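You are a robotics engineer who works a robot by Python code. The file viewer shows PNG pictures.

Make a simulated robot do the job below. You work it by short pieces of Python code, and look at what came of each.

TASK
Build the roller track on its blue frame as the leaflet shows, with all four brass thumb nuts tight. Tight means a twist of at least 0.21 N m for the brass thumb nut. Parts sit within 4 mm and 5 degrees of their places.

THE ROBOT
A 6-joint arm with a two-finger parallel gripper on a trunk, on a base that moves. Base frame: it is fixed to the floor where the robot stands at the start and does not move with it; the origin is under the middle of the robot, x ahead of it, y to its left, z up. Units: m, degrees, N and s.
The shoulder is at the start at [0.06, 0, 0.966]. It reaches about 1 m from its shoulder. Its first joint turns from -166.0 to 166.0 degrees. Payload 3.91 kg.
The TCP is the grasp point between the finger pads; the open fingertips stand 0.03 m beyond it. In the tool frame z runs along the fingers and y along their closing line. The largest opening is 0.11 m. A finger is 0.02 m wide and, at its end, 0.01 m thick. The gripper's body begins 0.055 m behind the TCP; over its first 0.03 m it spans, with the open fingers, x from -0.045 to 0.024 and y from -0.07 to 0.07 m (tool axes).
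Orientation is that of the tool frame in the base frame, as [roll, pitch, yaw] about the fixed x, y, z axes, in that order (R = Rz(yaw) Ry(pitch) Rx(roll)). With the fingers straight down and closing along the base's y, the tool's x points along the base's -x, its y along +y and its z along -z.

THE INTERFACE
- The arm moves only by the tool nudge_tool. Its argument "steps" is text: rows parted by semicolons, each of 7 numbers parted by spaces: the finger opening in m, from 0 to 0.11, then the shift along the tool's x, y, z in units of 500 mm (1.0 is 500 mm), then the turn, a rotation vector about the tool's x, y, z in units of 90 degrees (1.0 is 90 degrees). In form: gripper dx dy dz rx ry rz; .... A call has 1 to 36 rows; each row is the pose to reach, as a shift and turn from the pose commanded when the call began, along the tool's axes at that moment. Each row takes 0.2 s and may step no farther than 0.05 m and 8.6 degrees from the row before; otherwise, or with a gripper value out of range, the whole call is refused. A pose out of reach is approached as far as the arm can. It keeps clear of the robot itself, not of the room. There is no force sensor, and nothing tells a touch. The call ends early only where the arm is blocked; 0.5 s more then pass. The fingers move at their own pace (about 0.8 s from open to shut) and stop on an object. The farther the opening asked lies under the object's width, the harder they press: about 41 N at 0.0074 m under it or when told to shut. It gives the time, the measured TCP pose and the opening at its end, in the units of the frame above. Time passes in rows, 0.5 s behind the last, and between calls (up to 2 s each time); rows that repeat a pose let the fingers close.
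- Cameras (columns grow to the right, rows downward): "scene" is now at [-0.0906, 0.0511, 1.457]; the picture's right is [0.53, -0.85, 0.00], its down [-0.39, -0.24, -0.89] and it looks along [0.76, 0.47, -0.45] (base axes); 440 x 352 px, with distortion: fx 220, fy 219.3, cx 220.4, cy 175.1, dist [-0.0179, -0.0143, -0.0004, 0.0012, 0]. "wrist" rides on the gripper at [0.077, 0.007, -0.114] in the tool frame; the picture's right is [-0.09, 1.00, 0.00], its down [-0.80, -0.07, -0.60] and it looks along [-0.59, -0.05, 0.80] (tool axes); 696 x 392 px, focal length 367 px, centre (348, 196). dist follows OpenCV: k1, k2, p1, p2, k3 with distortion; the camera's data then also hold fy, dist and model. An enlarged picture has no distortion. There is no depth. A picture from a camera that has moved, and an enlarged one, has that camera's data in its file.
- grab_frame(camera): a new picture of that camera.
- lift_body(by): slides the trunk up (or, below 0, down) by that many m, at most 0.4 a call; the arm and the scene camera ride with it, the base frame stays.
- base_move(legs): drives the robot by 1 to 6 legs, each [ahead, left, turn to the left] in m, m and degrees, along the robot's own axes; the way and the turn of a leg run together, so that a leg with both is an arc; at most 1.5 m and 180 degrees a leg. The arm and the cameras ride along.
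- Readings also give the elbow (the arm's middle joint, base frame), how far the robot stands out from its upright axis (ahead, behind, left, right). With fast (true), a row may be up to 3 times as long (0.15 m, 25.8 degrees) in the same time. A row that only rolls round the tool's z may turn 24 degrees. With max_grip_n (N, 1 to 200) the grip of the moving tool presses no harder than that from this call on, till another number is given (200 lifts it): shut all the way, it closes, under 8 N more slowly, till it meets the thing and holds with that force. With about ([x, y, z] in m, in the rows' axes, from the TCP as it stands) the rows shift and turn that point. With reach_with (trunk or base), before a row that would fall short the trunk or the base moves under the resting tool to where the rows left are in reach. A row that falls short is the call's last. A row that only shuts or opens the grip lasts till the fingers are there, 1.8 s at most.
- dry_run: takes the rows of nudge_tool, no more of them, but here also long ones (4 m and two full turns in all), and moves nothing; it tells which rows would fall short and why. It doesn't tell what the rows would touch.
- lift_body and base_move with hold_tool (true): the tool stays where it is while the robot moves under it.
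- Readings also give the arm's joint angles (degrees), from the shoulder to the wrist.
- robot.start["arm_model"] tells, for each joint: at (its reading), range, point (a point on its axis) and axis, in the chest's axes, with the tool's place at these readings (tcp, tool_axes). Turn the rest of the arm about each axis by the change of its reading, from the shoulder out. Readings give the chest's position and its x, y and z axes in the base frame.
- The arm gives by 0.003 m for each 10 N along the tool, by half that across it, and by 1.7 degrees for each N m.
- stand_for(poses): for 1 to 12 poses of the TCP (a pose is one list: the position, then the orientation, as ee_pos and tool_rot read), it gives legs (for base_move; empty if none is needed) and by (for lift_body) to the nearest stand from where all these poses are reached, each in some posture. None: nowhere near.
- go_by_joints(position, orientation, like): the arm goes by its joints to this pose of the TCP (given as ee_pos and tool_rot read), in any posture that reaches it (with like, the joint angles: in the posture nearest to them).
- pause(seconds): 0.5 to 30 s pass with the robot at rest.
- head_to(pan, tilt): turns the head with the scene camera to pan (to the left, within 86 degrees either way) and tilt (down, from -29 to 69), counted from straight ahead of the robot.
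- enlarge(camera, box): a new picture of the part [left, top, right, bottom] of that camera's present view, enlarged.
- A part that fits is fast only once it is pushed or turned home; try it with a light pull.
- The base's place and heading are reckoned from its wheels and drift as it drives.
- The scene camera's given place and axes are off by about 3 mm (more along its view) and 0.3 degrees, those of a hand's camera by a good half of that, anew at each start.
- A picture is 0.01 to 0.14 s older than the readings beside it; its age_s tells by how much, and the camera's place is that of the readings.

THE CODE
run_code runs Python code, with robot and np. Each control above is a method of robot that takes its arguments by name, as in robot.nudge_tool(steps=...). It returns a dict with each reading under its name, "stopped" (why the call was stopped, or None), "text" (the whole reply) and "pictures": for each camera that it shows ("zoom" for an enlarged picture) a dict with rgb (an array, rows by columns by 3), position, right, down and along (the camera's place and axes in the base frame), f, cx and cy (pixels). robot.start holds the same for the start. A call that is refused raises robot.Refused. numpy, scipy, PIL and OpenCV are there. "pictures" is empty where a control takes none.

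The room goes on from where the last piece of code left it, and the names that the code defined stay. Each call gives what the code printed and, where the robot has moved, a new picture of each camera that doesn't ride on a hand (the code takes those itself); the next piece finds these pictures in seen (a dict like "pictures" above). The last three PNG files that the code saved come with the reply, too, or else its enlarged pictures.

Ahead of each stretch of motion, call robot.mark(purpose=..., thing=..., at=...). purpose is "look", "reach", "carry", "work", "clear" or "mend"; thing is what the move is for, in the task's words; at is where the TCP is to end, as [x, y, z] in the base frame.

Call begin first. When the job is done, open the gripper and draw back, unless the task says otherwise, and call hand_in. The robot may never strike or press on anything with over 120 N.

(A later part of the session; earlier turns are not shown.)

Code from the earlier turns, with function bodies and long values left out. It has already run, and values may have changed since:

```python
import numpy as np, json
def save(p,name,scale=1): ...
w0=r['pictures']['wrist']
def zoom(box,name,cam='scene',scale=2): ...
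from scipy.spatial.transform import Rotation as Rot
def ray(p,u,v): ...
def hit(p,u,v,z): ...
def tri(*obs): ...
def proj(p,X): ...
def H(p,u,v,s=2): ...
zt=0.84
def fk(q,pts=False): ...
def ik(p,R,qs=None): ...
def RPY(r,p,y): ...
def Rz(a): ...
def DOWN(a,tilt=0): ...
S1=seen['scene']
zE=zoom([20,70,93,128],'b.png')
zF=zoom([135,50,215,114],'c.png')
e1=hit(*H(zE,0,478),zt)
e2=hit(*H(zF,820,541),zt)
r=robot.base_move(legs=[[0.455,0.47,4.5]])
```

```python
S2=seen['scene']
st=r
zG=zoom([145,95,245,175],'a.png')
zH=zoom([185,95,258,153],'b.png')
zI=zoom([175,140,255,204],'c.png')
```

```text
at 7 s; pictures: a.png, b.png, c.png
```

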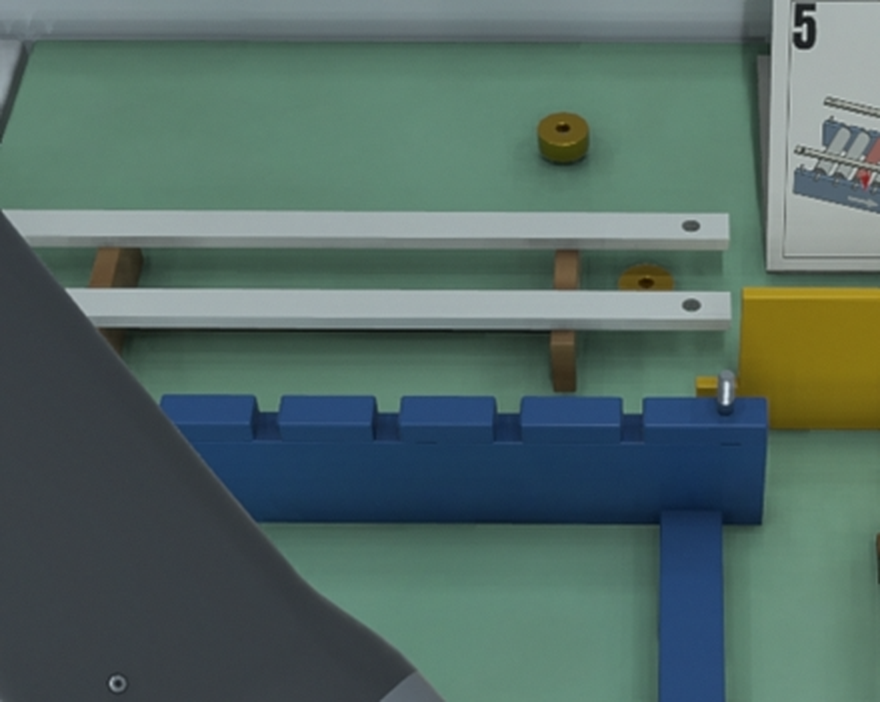

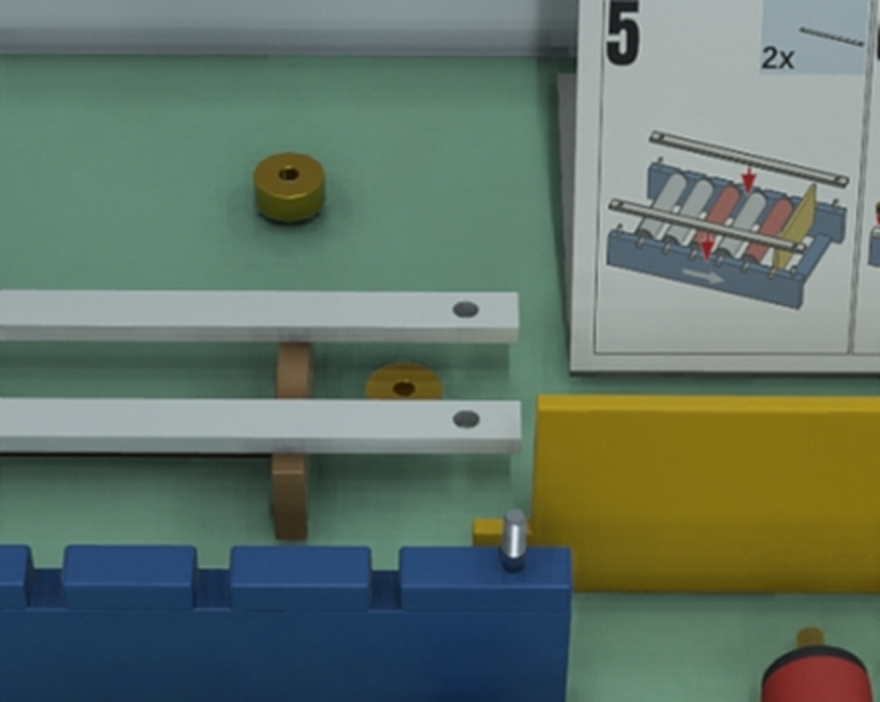

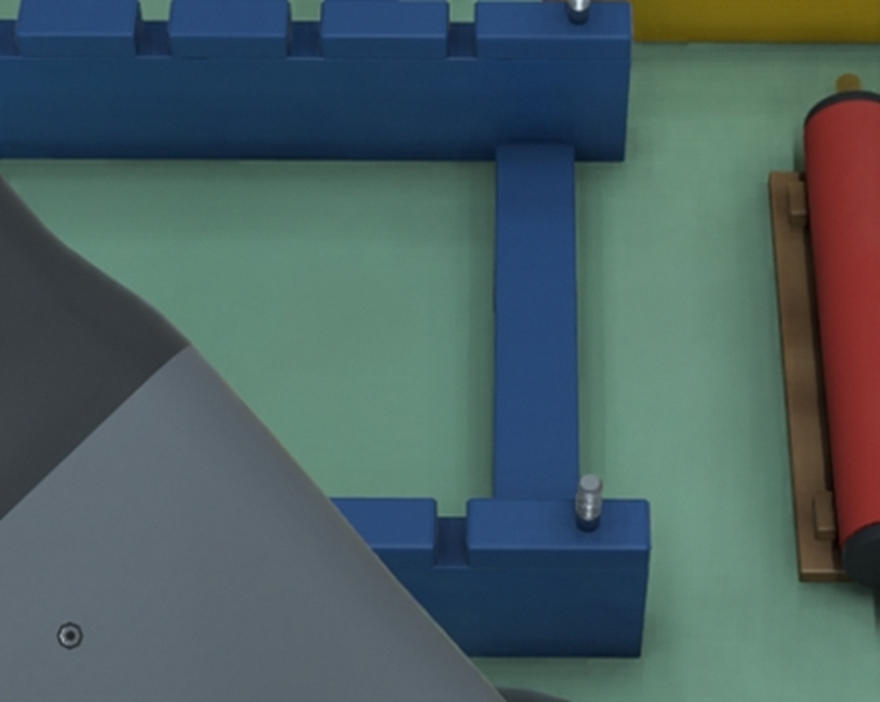

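```python
zJ=zoom([240,125,340,205],'a.png')
zK=zoom([232,58,282,98],'b.png')
zL=zoom([262,85,325,135],'c.png')
```

```text
at 7 s; pictures: a.png, b.png, c.png
```

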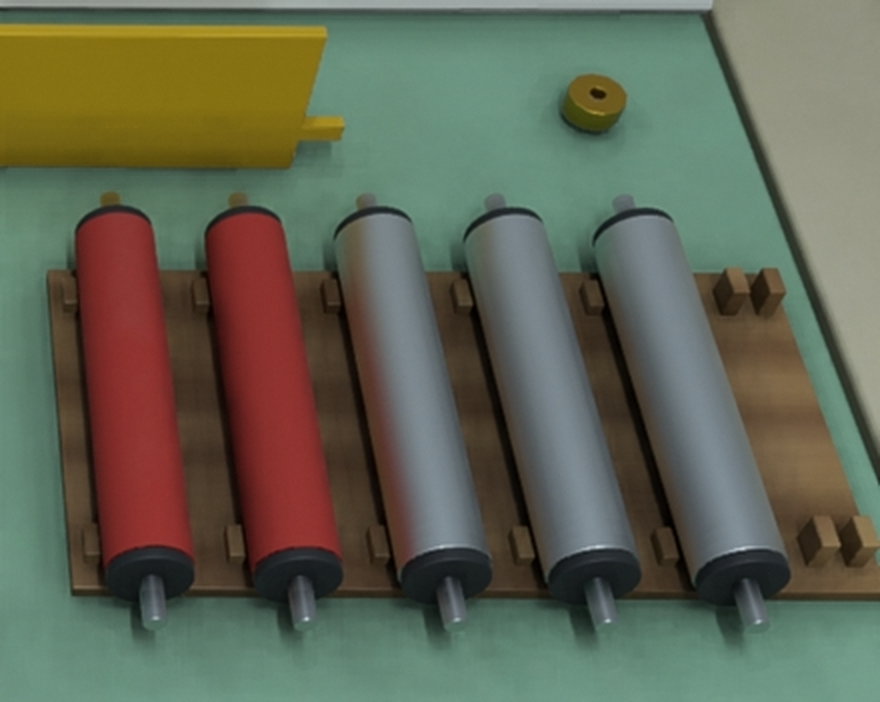

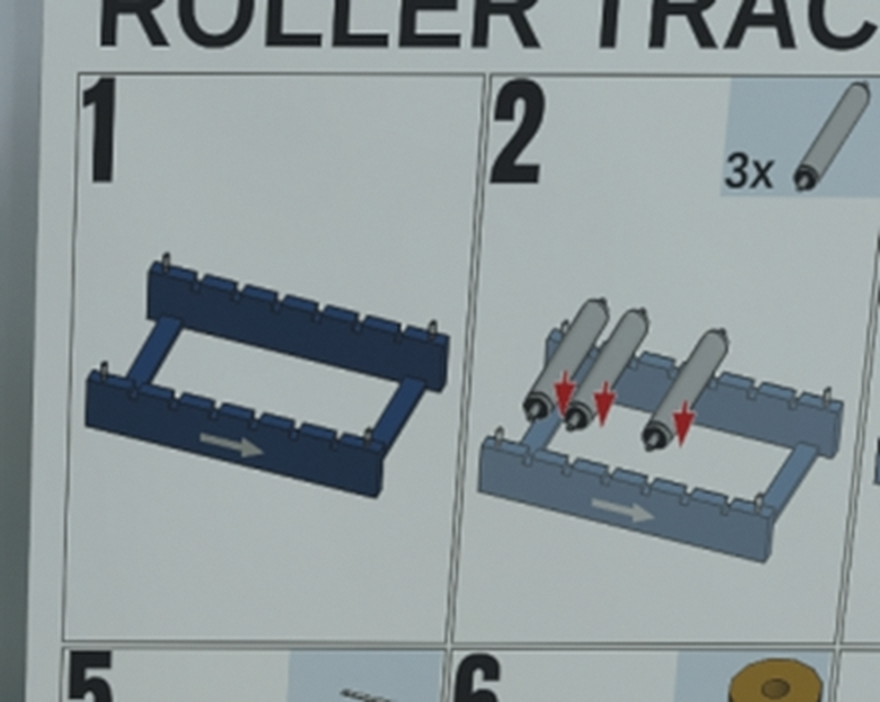

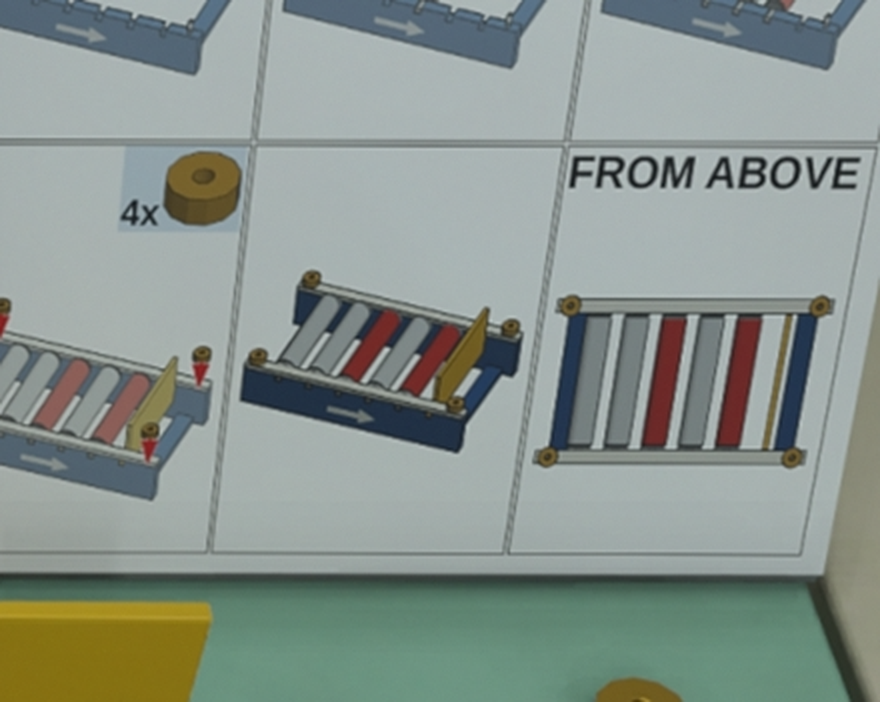

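```python
TH=4.5
RW=Rz(TH)
def W(u,v,z): return RW@np.array([u,v,z],float)
def U(p): return RW.T@np.array(p,float)
def hw(p,u,v,z,s=2): return U(hit(p,u/s,v/s,z))
for z in (0.905,0.91):
    print('front stud',hw(zI,588,522,z),'back stud',hw(zI,578,16,z))
    print('front rail top',hw(zI,650,501,z),hw(zI,650,548,z),'back',hw(zI,631,3,z),hw(zI,631,35,z))
print('bottom',hw(zI,640,656,zt),hw(zI,625,161,zt))
print('slots back',[hw(zG,u,410,0.91) for u in (268,388,508,633)])
print('roller tips',[hw(zJ,u,v,0.866) for u,v in ((153,620),(304,621),(455,621),(605,621),(756,622))])
print('roller far',[hw(zJ,u,v,0.866) for u,v in ((110,200),(238,201),(367,202),(495,202),(623,203))])
print('nuts',hw(zH,289,173,zt+.016),hw(zH,404,388,zt+.016),hw(zJ,598,93,zt+.016))
print('stop',hw(zH,575,592,zt),hw(zJ,292,167,zt))
print('wall',hw(zH,300,55,zt),'leaflet',hw(zH,572,375,zt))
print('edge',U(hit(S2,350,213,zt)),U(hit(S2,115,212,zt)))
zW=zoom([0,0,696,392],'a.png','wrist')
```

```text
front stud [0.7839 0.4207 0.905 ] back stud [1.0068 0.4196 0.905 ]
front rail top [0.7919 0.4008 0.905 ] [0.7743 0.4014 0.905 ] back [1.0135 0.3997 0.905 ] [0.9971 0.4002 0.905 ]
front stud [0.7807 0.421  0.91  ] back stud [1.0018 0.4198 0.91  ]
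front rail top [0.7887 0.4011 0.91  ] [0.7711 0.4018 0.91  ] back [1.0086 0.4001 0.91  ] [0.9922 0.4006 0.91  ]
bottom [0.7721 0.4014 0.84  ] [0.9924 0.3997 0.84  ]
slots back [array([1.0006, 0.6313, 0.91  ]), array([1.0007, 0.5759, 0.91  ]), array([1.0008, 0.5203, 0.91  ]), array([1.0009, 0.4625, 0.91  ])]
roller tips [array([0.774 , 0.3167, 0.866 ]), array([0.7736, 0.2545, 0.866 ]), array([0.7737, 0.1922, 0.866 ]), array([0.7737, 0.1304, 0.866 ]), array([0.7733, 0.0682, 0.866 ])]
roller far [array([1.0088, 0.3144, 0.866 ]), array([1.0082, 0.2525, 0.866 ]), array([1.0077, 0.1901, 0.866 ]), array([1.0078, 0.1281, 0.866 ]), array([1.0073, 0.0663, 0.866 ])]
nuts [1.2777 0.5056 0.856 ] [1.1478 0.4575 0.856 ] [1.0932 0.0549 0.856 ]
stop [1.0557 0.3942 0.84  ] [1.056  0.2145 0.84  ]
wall [1.3805 0.5045 0.84  ] leaflet [1.1734 0.3915 0.84  ]
edge [ 0.7184 -0.0118  0.84  ] [0.7217 0.8239 0.84  ]
at 7 s; pictures: a.png
```

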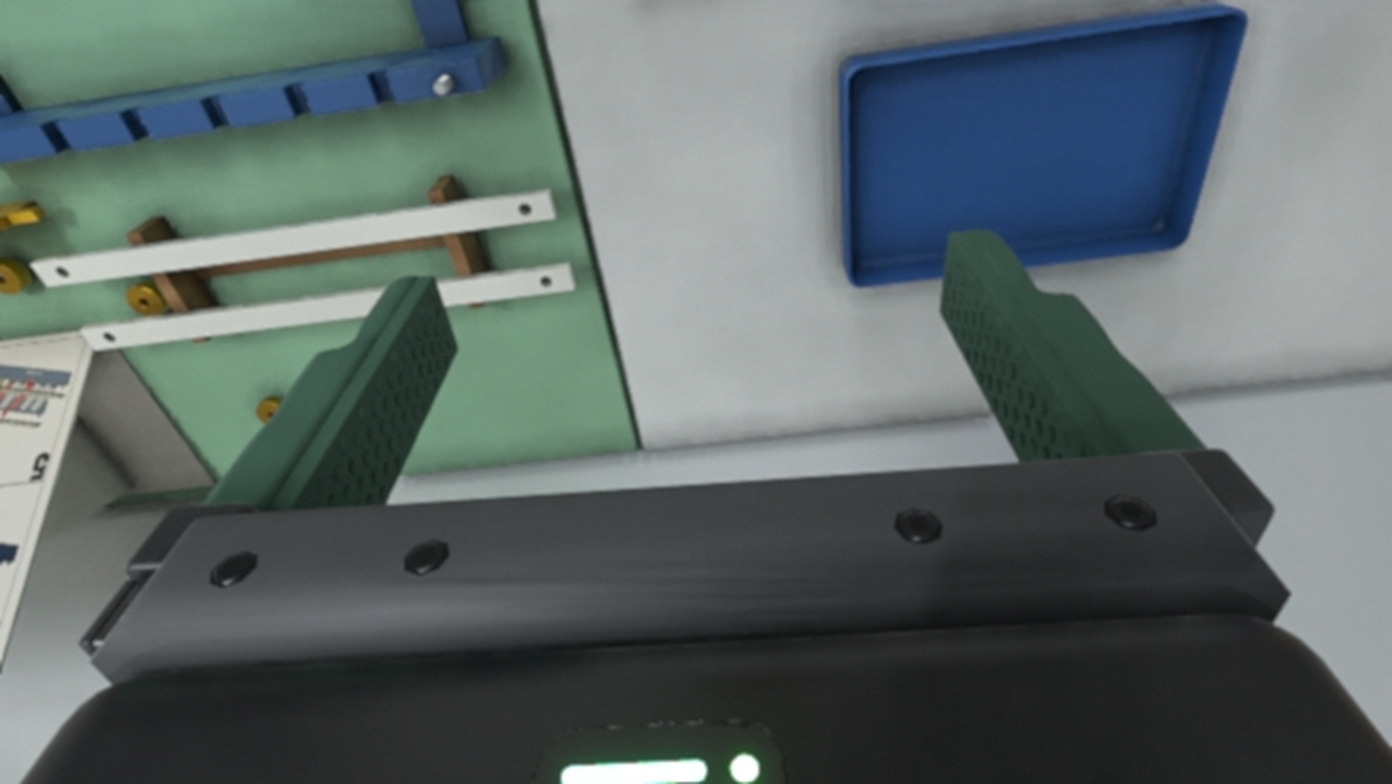

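```python
DB={}
def shot(key,box=None,cam='wrist',name=None,scale=2):
    if box is None:
        p=robot.grab_frame(camera=cam)['pictures'][cam]
    else: p=robot.enlarge(camera=cam,box=[float(b) for b in box])['pictures']['zoom']
    p=dict(p); p['st']={k:st[k] for k in ('ee_pos','tool_rot','joint angles','gripper_width')}; p['cam']=cam
    DB[key]=p
    if name: save(p,name,scale)
    return p
p=shot('A1',[0,0,300,169],name='a.png')
p=shot('A2',[0,80,230,210],name='b.png')
p=shot('A3',[420,100,660,235],name='c.png')
Rm=RPY(*st['tool_rot']);Pm=np.array(st['ee_pos'])
print(Rm.T@(p['position']-Pm),Rm.T@p['right'],Rm.T@p['down'],Rm.T@p['along'])
Rm0=RPY(*robot.start['tool_rot']);Pm0=np.array(robot.start['ee_pos'])
print(Rm0.T@(w0['position']-Pm0),Rm0.T@w0['right'],Rm0.T@w0['down'],Rm0.T@w0['along'])
print(repr(st['ee_pos']),repr(st['tool_rot']),p['position'].tolist(),p['right'].tolist())
```

```text
[ 0.0774  0.0068 -0.1127] [-0.0883  0.9961 -0.0017] [-0.8018 -0.0721 -0.5932] [-0.5909 -0.0511  0.8051]
[ 0.0763  0.0073 -0.1149] [-0.087   0.9962 -0.0038] [-0.8003 -0.0723 -0.5952] [-0.5933 -0.0487  0.8035]
[0.9136, 1.021, 1.2769] [-179.8, -0.1, -178.7] [0.8363, 1.0264, 1.3897] [0.0657, 0.9978, -0.0019]
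at 7 s; pictures: a.png, b.png, c.png
```

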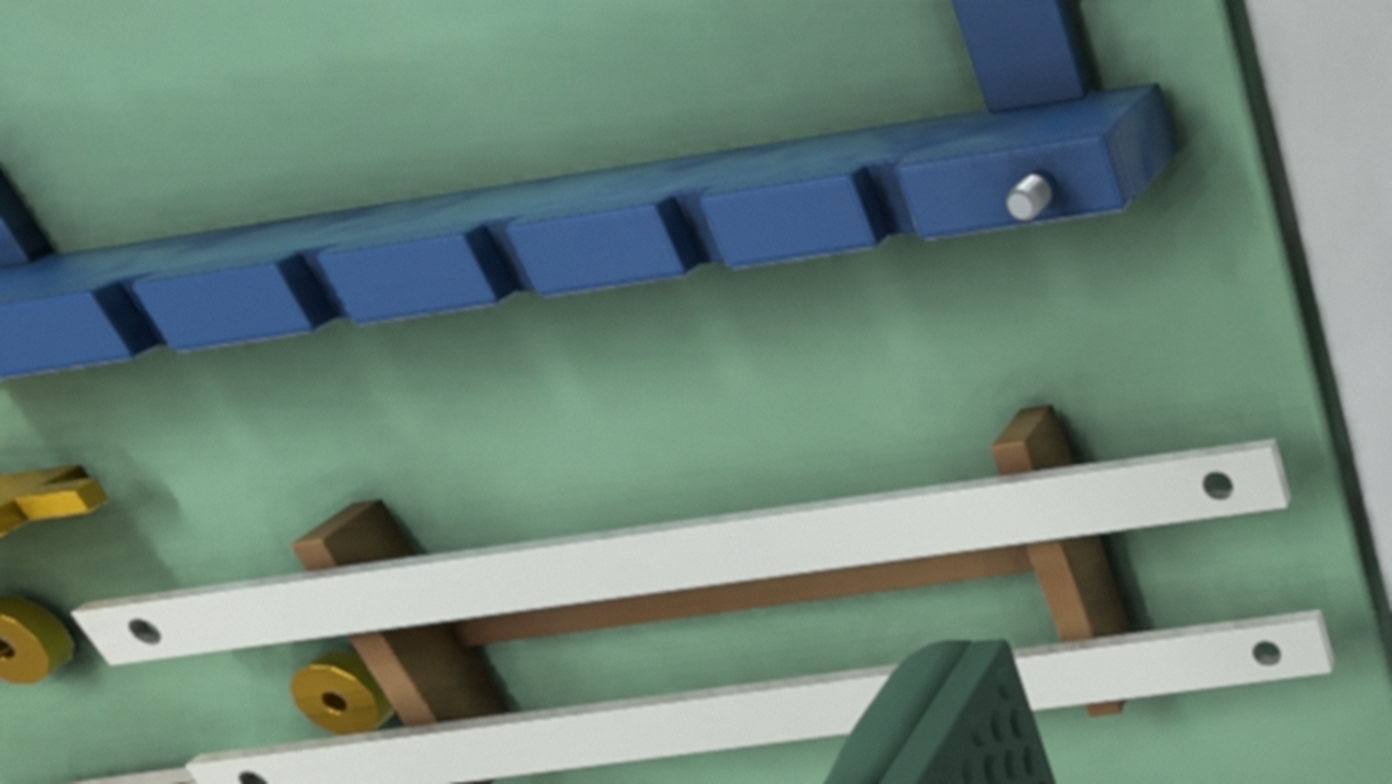

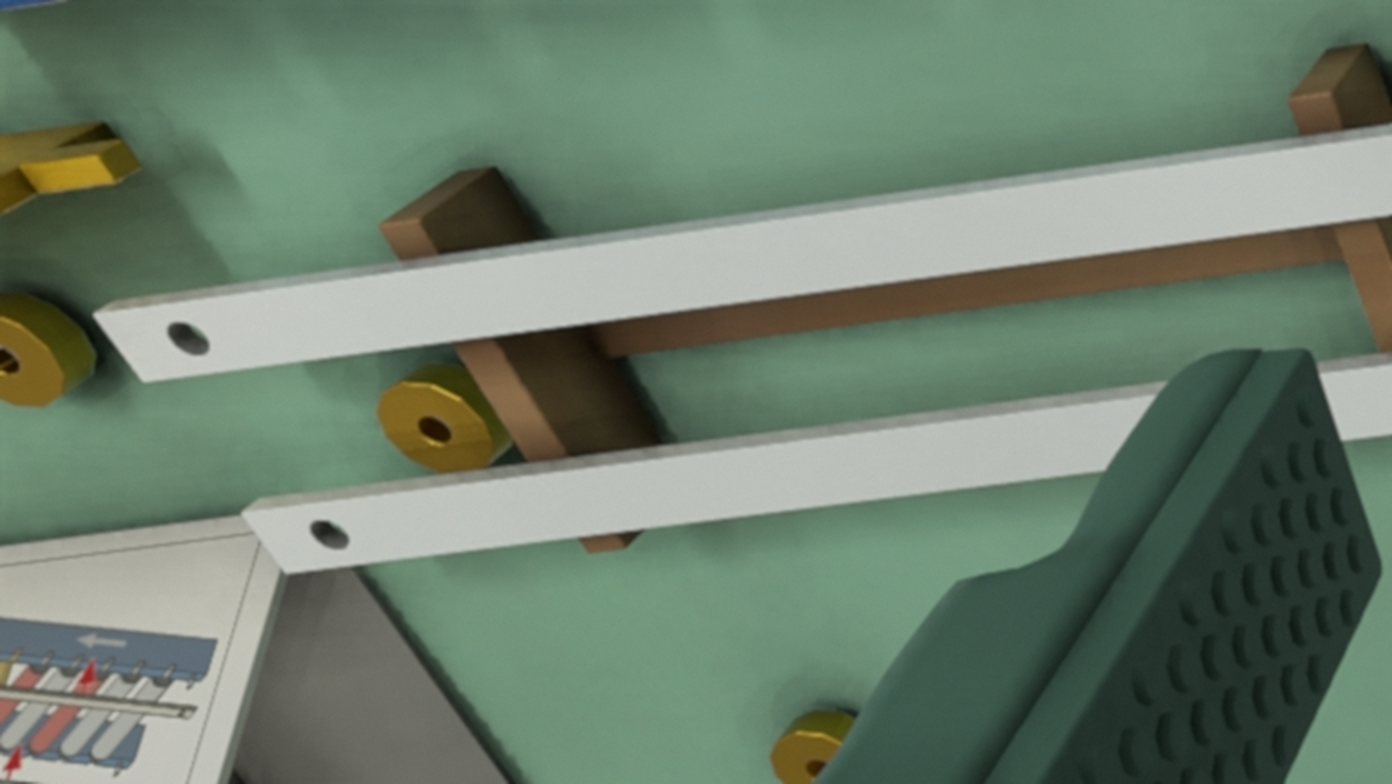

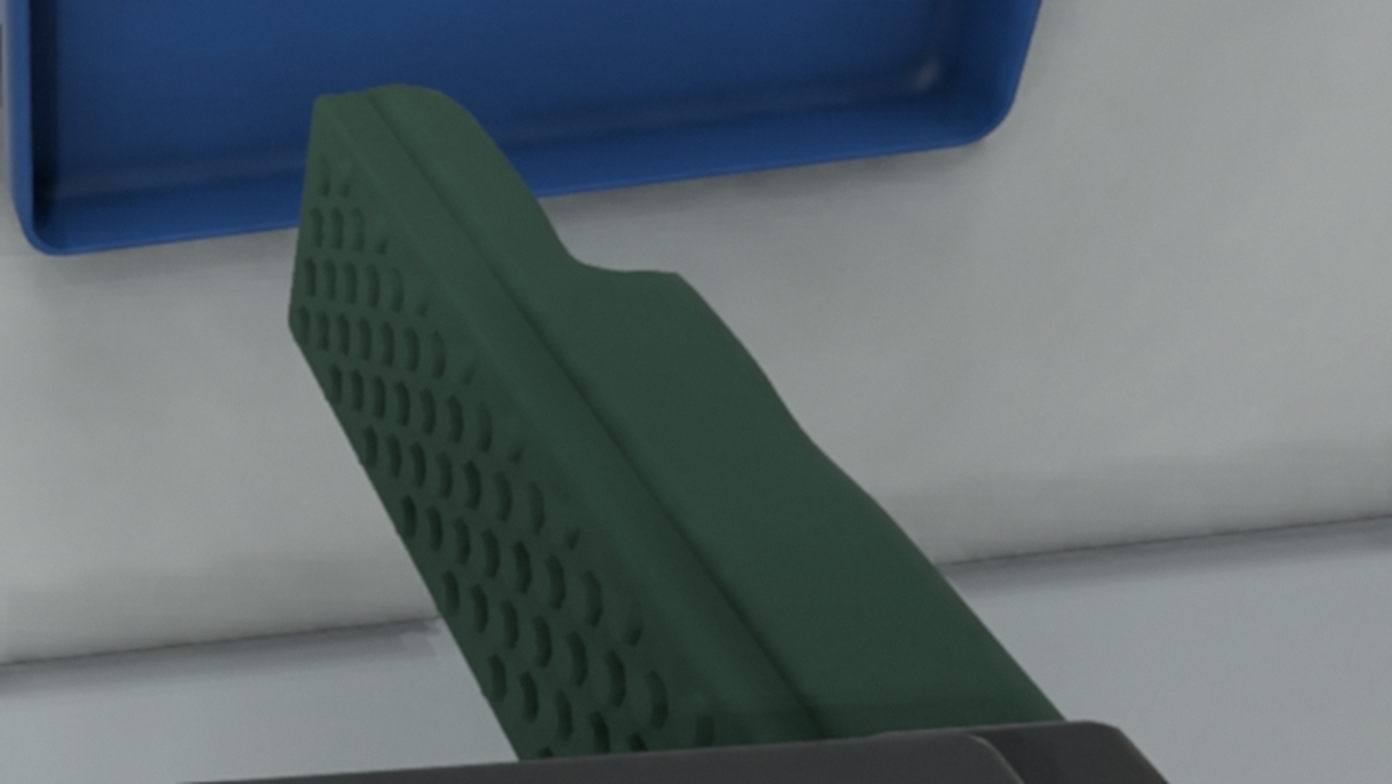

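```python
CT=np.array([0.077,0.007,-0.114]); 
CR=np.array([[-0.0877,0.9961,-0.0027],[-0.801,-0.0722,-0.5942],[-0.5921,-0.0499,0.8043]]).T
uu,_,vv=np.linalg.svd(CR);CR=uu@vv
def toolcam(p):
    q=dict(p);q['position']=CT;q['right']=CR[:,0];q['down']=CR[:,1];q['along']=CR[:,2];return q
def hitp(p,u,v,ax,val,s=2):
    o,d=ray(p,u/s,v/s);return o+d*(val-o[ax])/d[ax]
t3=toolcam(DB['A3']);t2=toolcam(DB['A2'])
print('R tip',hitp(t3,317,97,1,0.055),hitp(t3,290,322,1,0.055),hitp(t3,520,760,1,0.055))
print('L tip',hitp(t2,1310,350,1,-0.055),hitp(t2,1381,570,1,-0.055))
for uv in [(365,92),(440,92),(580,262),(678,273),(815,445),(1060,718)]: print(uv,hitp(t3,*uv,0,0.01))
for uv in [(1260,350),(1200,358),(1060,550),(958,580)]: print(uv,hitp(t2,*uv,0,0.01))
for a,b in [((zH,466,419),(DB['A2'],188,339)),((zH,465,309),(DB['A2'],329,535)),((zH,404,388),(DB['A2'],434,430))]:
    X,e=tri(H(*a),H(*b));print(U(X),e)
```

```text
R tip [0.0073 0.055  0.0306] [-0.0115  0.055   0.0303] [-0.0119  0.055  -0.0201]
L tip [ 0.0085 -0.055   0.0277] [-0.0099 -0.055   0.0273]
(365, 92) [0.01   0.0565 0.0251]
(440, 92) [0.01   0.0613 0.0242]
(580, 262) [ 0.01    0.0618 -0.0004]
(678, 273) [ 0.01    0.0667 -0.0026]
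(815, 445) [ 0.01    0.0662 -0.021 ]
(1060, 718) [ 0.01    0.0667 -0.0429]
(1260, 350) [ 0.01   -0.0574  0.0253]
(1200, 358) [ 0.01   -0.0616  0.0248]
(1060, 550) [ 0.01   -0.0621  0.    ]
(958, 580) [ 0.01   -0.0674 -0.0026]
[1.1027 0.4349 0.8802] [0.0010369843100562885, 0.0010369843100560164]
[1.1622 0.4349 0.8808] [0.001303141074314683, 0.0013031410743142085]
[1.1474 0.458  0.8549] [0.0012131902986693825, 0.0012131902986693174]
at 7 s; pictures: none, as the robot has not moved
```

```python
from scipy.spatial.transform import Slerp
cmdP=np.array(st['ee_pos']);cmdR=RPY(-179.8,-0.1,-178.7);cmdG=0.11
LOG=[]
def TD(a=0,tilt=0): return DOWN(TH+a,tilt)
def rows_text(L,P0,R0_):
    out=[]
    for P,R,g in L:
        d=R0_.T@(P-P0)/0.5; rv=Rot.from_matrix(R0_.T@R).as_rotvec(degrees=True)/90
        out.append('%.4f %.6f %.6f %.6f %.6f %.6f %.6f'%(g,*d,*rv))
    return '; '.join(out)
def send(L,quiet=False,**kw):
    global cmdP,cmdR,cmdG,st
    while L:
        n=min(36,len(L))
        # keep every row's turn under 175 deg from the call's start
        for i in range(n):
            if Rot.from_matrix(cmdR.T@L[i][1]).magnitude()>np.radians(176) and not kw.get('big'): n=i;break
        part,L=L[:n],L[n:]
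        r=robot.nudge_tool(steps=rows_text(part,cmdP,cmdR),**{k:v for k,v in kw.items() if k!='big'})
        st=r;cmdP,cmdR,cmdG=part[-1]
        e=U(np.array(r['ee_pos'])-cmdP);er=U(Rot.from_matrix(RPY(*r['tool_rot'])@cmdR.T).as_rotvec(degrees=True))
        LOG.append((cmdP,cmdR,r))
        if not quiet or r['stopped']: print('t',r['t'],'uvz',U(r['ee_pos']),'err mm',(e*1000).round(1),'deg',er.round(2),'w',r['gripper_width'],'q',r['joint angles'],'cz',r['chest position'][2],'STOP' if r['stopped'] else '',r['stopped'] or '')
        if r['stopped']: print(r['text']); return r
    return r
def path(wps,v=0.042,blend=0.04,start=None,acc=0.014,vend=0.004):
    """wps: (pos,R,grip[,speed per row on the way there]); rounded corners, eased ends"""
    P0,R0_,g0=start or (cmdP,cmdR,cmdG)
    Ps=[P0];Rs=[R0_];Gs=[g0];Vs=[]
    for w in wps:
        Ps.append(np.array(w[0],float));Rs.append(Rs[-1] if w[1] is None else w[1]);Gs.append(Gs[-1] if w[2] is None else w[2]);Vs.append(w[3] if len(w)>3 else v)
    k=0.042/np.radians(7.5)
    seg=[max(np.linalg.norm(Ps[i+1]-Ps[i]),k*Rot.from_matrix(Rs[i].T@Rs[i+1]).magnitude(),1e-5) for i in range(len(wps))]
    S=np.r_[0,np.cumsum(seg)];Ps=np.array(Ps);sl=Slerp(S,Rot.from_matrix(np.array(Rs)))
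    def pos(s):
        for i in range(1,len(S)-1):
            b=min(blend,seg[i-1]/2,seg[i]/2)
            if abs(s-S[i])<b:
                a=Ps[i]+(Ps[i-1]-Ps[i])*b/seg[i-1];c=Ps[i]+(Ps[i+1]-Ps[i])*b/seg[i];t=(s-S[i]+b)/(2*b)
                return (1-t)**2*a+2*t*(1-t)*Ps[i]+t*t*c
        return np.array([np.interp(s,S,Ps[:,j]) for j in range(3)])
    ss=np.linspace(0,S[-1],1500);ds=ss[1]
    vv=np.array([Vs[min(np.searchsorted(S,s,'right')-1,len(Vs)-1)] for s in ss],float)
    vv[0]=min(vv[0],0.008);vv[-1]=min(vv[-1],vend)
    for i in range(1,len(ss)): vv[i]=min(vv[i],np.sqrt(vv[i-1]**2+2*acc*ds))
    for i in range(len(ss)-2,-1,-1): vv[i]=min(vv[i],np.sqrt(vv[i+1]**2+2*acc*ds))
    tt=np.r_[0,np.cumsum(ds/((vv[1:]+vv[:-1])/2))];n=max(1,int(np.ceil(tt[-1])))
    L=[]
    for j in range(1,n+1):
        s=min(np.interp(tt[-1]*j/n,tt,ss),S[-1]);i=min(np.searchsorted(S,s,'left'),len(S)-1)
        L.append((pos(s),sl(s).as_matrix(),Gs[max(i,1)]))
    return L
def go(wps,hold=0,pk={},**kw):
    L=path(wps,**pk);L+= [L[-1]]*hold
    return send(L,**kw)
def mark(p,t,at): robot.mark(purpose=p,thing=t,at=[round(float(x),4) for x in at])
P=W(0.81,0.68,1.14)
mark('reach','grey roller',P)
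go([(P,TD(),0.11)])
print(st['text']);print(st['pictures'].keys())
shot('B0',name='a.png')
```

```text
t 10.0 uvz [0.8085 0.6788 1.1402] err mm [-1.5 -1.2  0.2] deg [ 0.3 -0.1 -0.4] w 0.1099 q [-49.8, 12.1, 0.0, 99.9, 0.1, 67.7, 50.1] cz 1.0965  
t: 10.0
ee_pos: [0.7528, 0.7401, 1.1402]
tool_rot: [179.7, 0.1, -175.9]
gripper_width: 0.1099
joint angles: [-49.8, 12.1, 0.0, 99.9, 0.1, 67.7, 50.1]
elbow: [0.5143, 0.5218, 1.5265]
joints allow a turn about the tool's z of: [120.0, -220.0]
trunk travel left (down, up): [-0.511, 0.029]
robot x, y, heading: [0.4349, 0.4833, 4.4]
stands out: [0.39, 0.28, 0.328, 0.28]
chest position: [0.4327, 0.4838, 1.0965]
chest axes: [[0.997, 0.0775, -0.0001], [-0.0775, 0.997, -0.0007], [0.0001, 0.0007, 1.0]]
head pan, tilt: [0.0, 54.1]
dict_keys([])
at 10 s; pictures: scene, a.png
```

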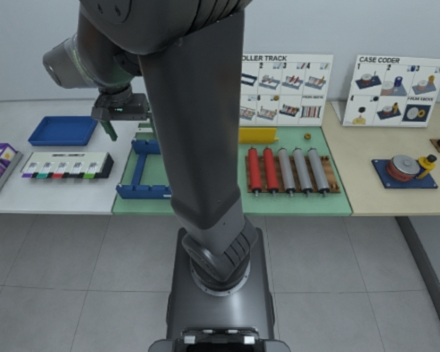

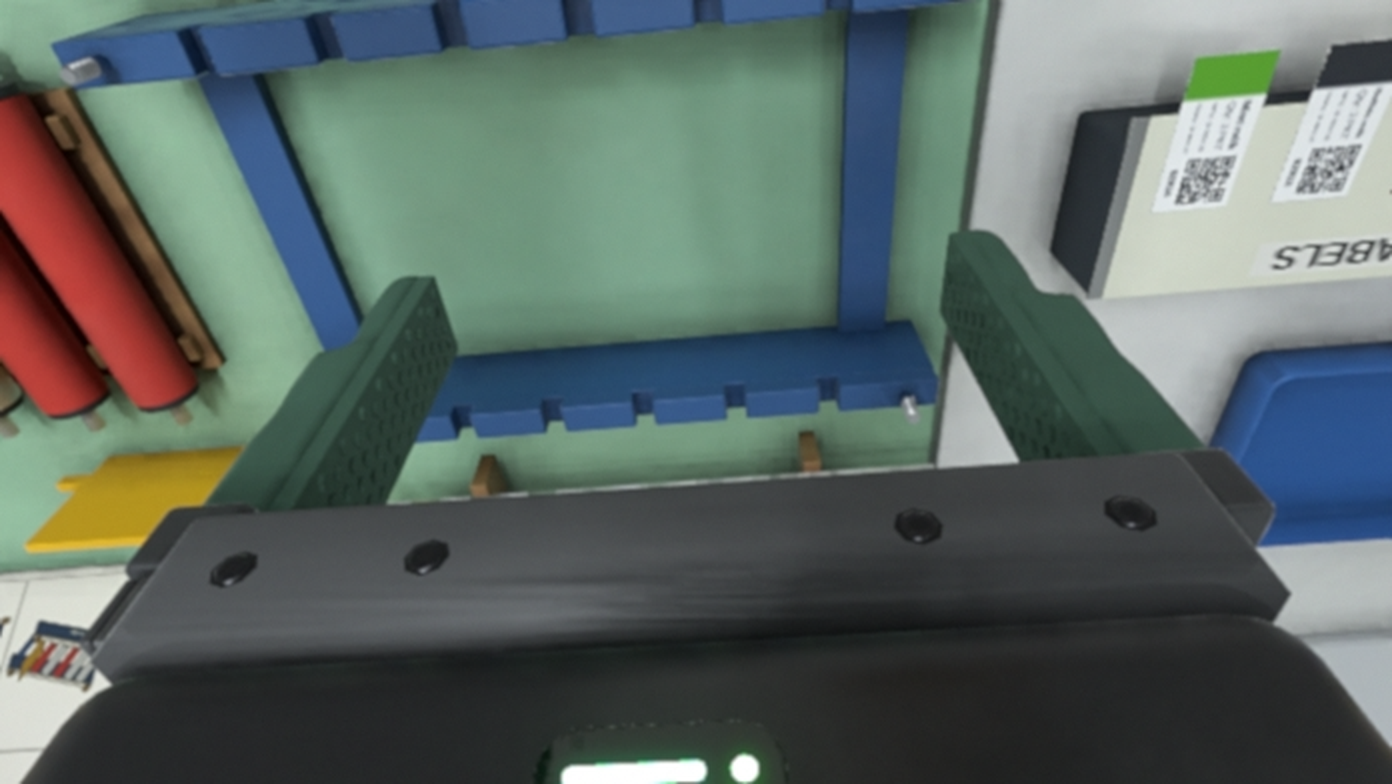

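```python
shot('B1',[10,0,250,135],name='a.png')
shot('B2',[200,140,340,219+10],name='b.png')
shot('B3',[340,140,480,219],name='c.png')
shot('B4',[250,0,490,135])
def caminfo(p):
    Rm=RPY(*p['st']['tool_rot']);Pm=np.array(p['st']['ee_pos']);Rc=np.array([p['right'],p['down'],p['along']]).T
    return Rm.T@(p['position']-Pm),Rot.from_matrix(Rm.T@Rc@CR.T).as_rotvec(degrees=True)
print(caminfo(DB['B1']))
```

```text
(array([ 0.0778,  0.0078, -0.1142]), array([ 0.2995, -0.0145, -0.0818]))
at 10 s; pictures: a.png, b.png, c.png
```

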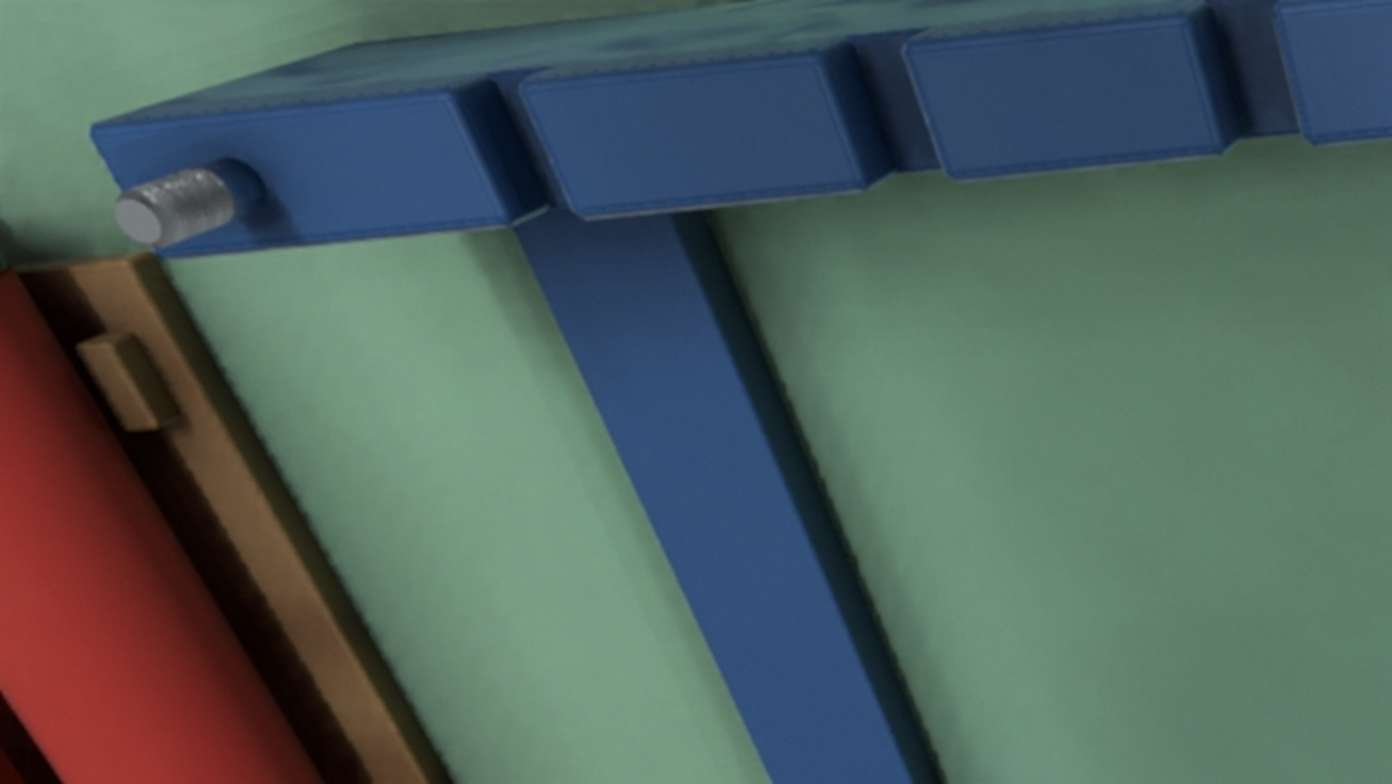

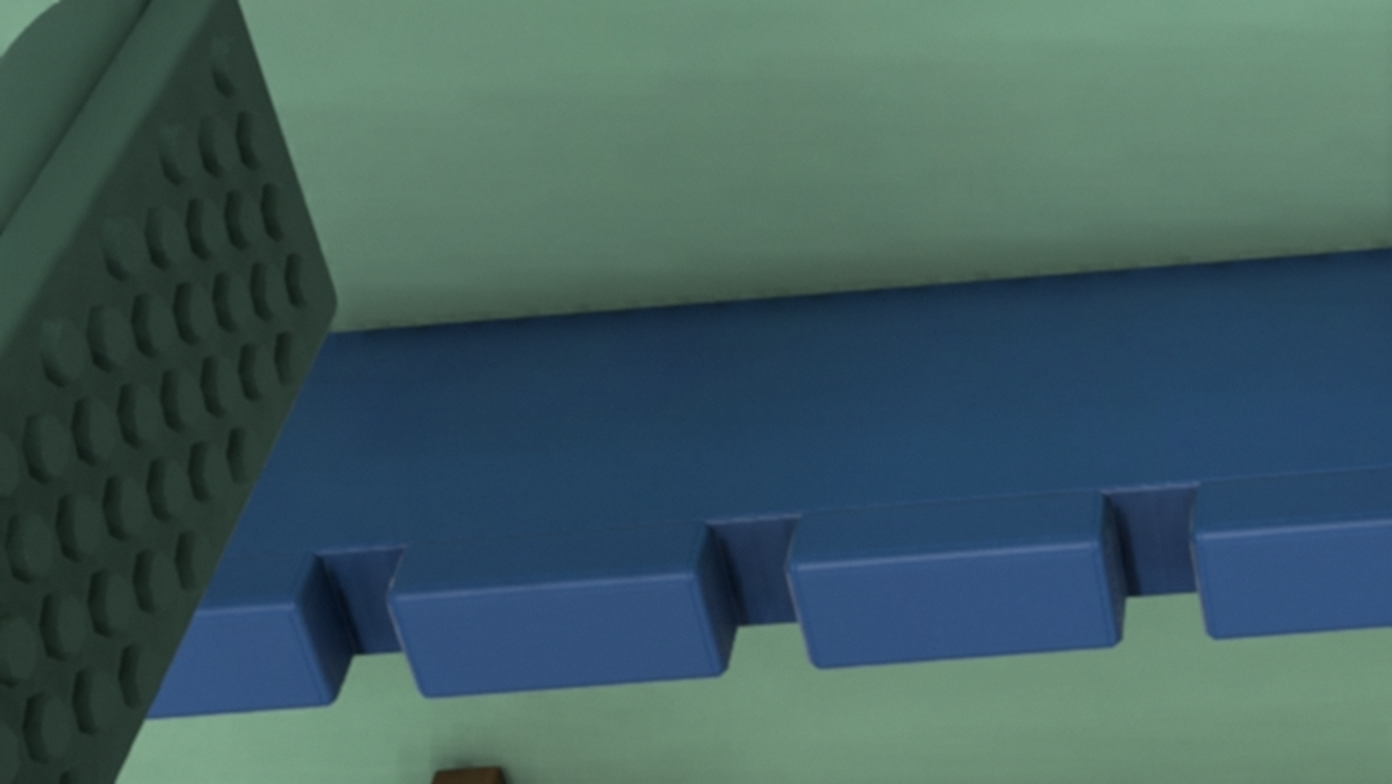

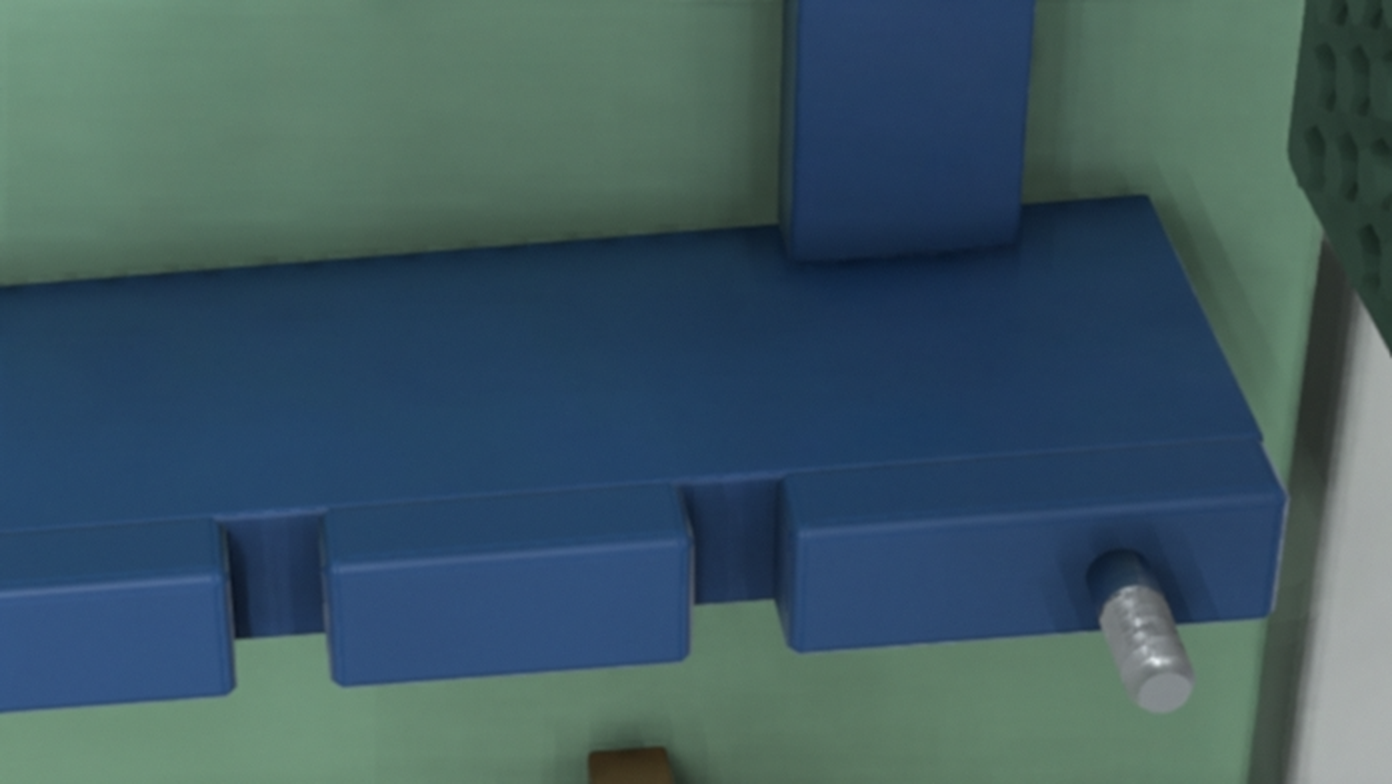

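```python
def fixcmd(dp_mm=(0,0,0),dr=(0,0,0)):
    global cmdP,cmdR
    cmdP=cmdP+RW@np.array(dp_mm)/1000; cmdR=Rot.from_rotvec(RW@np.array(dr,float),degrees=True).as_matrix()@cmdR
fixcmd((-1.2,-1.0,0.2),(0.25,-0.1,-0.35))
P=W(0.785,0.37,1.12)
mark('reach','grey roller',P)
go([(P,TD(),0.11)])
shot('C0',name='a.png');print(caminfo(DB['C0']))
shot('S3a',[110,100,210,180],'scene','b.png')
shot('S3b',[110,150,210,230],'scene','c.png')
```

```text
t 12.3 uvz [0.7866 0.3697 1.1208] err mm [ 1.6 -0.3  0.8] deg [ 0.1 -0.2  0.2] w 0.1099 q [2.8, 1.1, 0.0, 114.5, 0.2, 64.3, -3.1] cz 1.0955  
(array([ 0.077 ,  0.0062, -0.1154]), array([0.1057, 0.0965, 0.0502]))
at 12 s; pictures: scene, a.png, b.png, c.png
```

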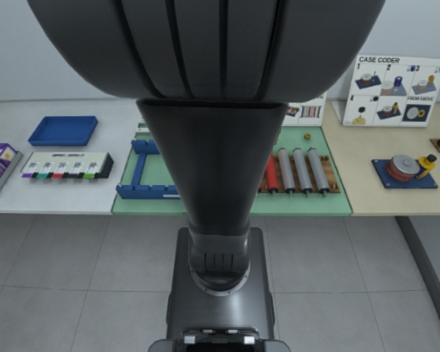

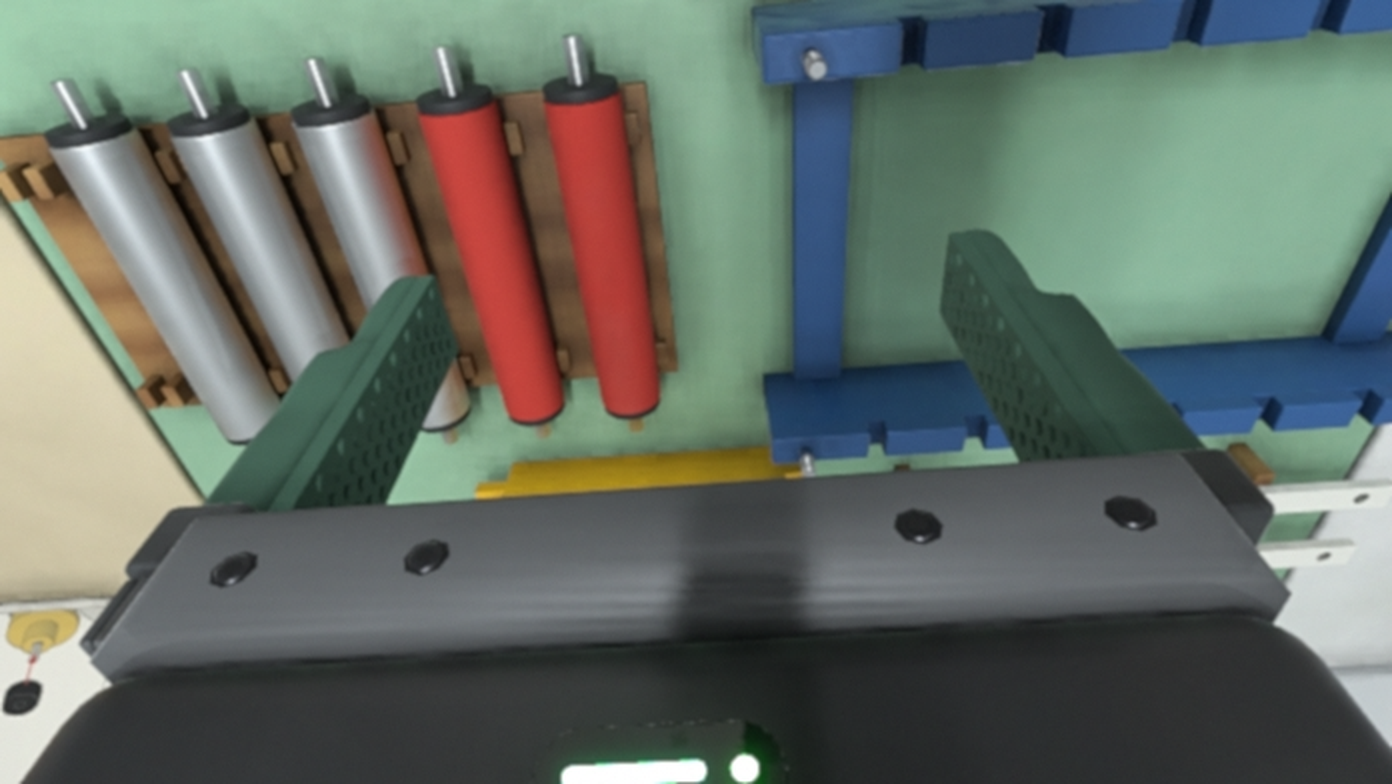

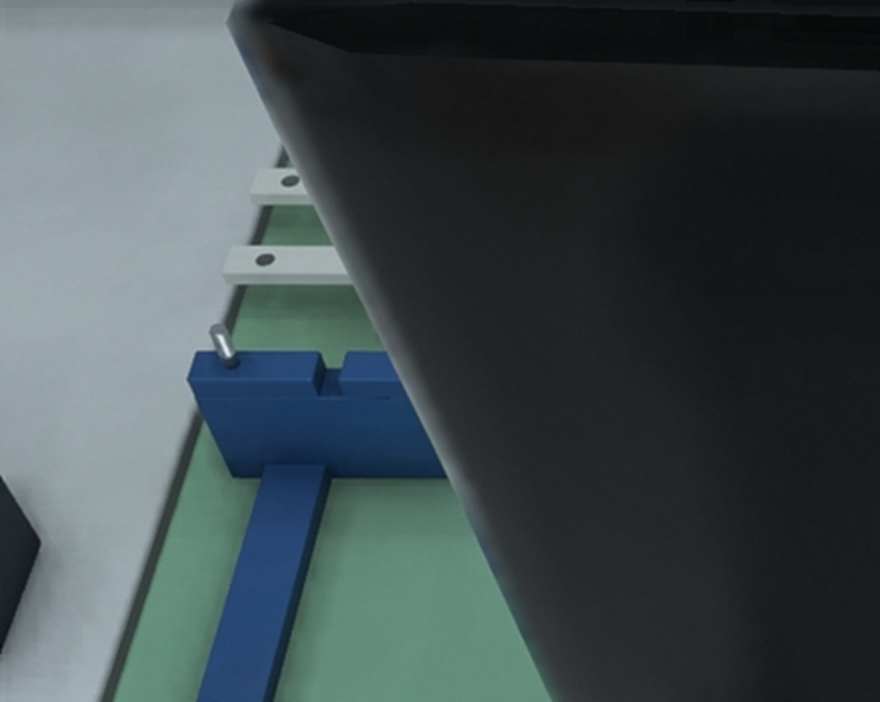

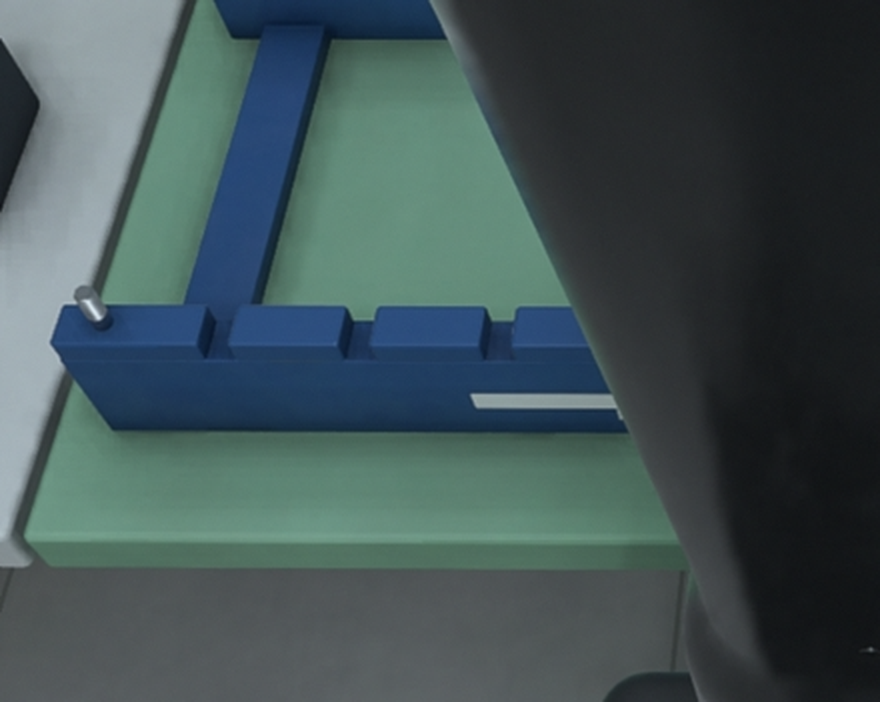

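```python
shot('C1',[365,0,605,135],name='a.png')
shot('C2',[360,165,500,244],name='b.png')
shot('C3',[135,10,325,117],name='c.png')
shot('C4',[195,160,345,244])
shot('C5',[10,20,200,127])
shot('C6',[560,160,696,290])
```

```text
at 12 s; pictures: a.png, b.png, c.png
```

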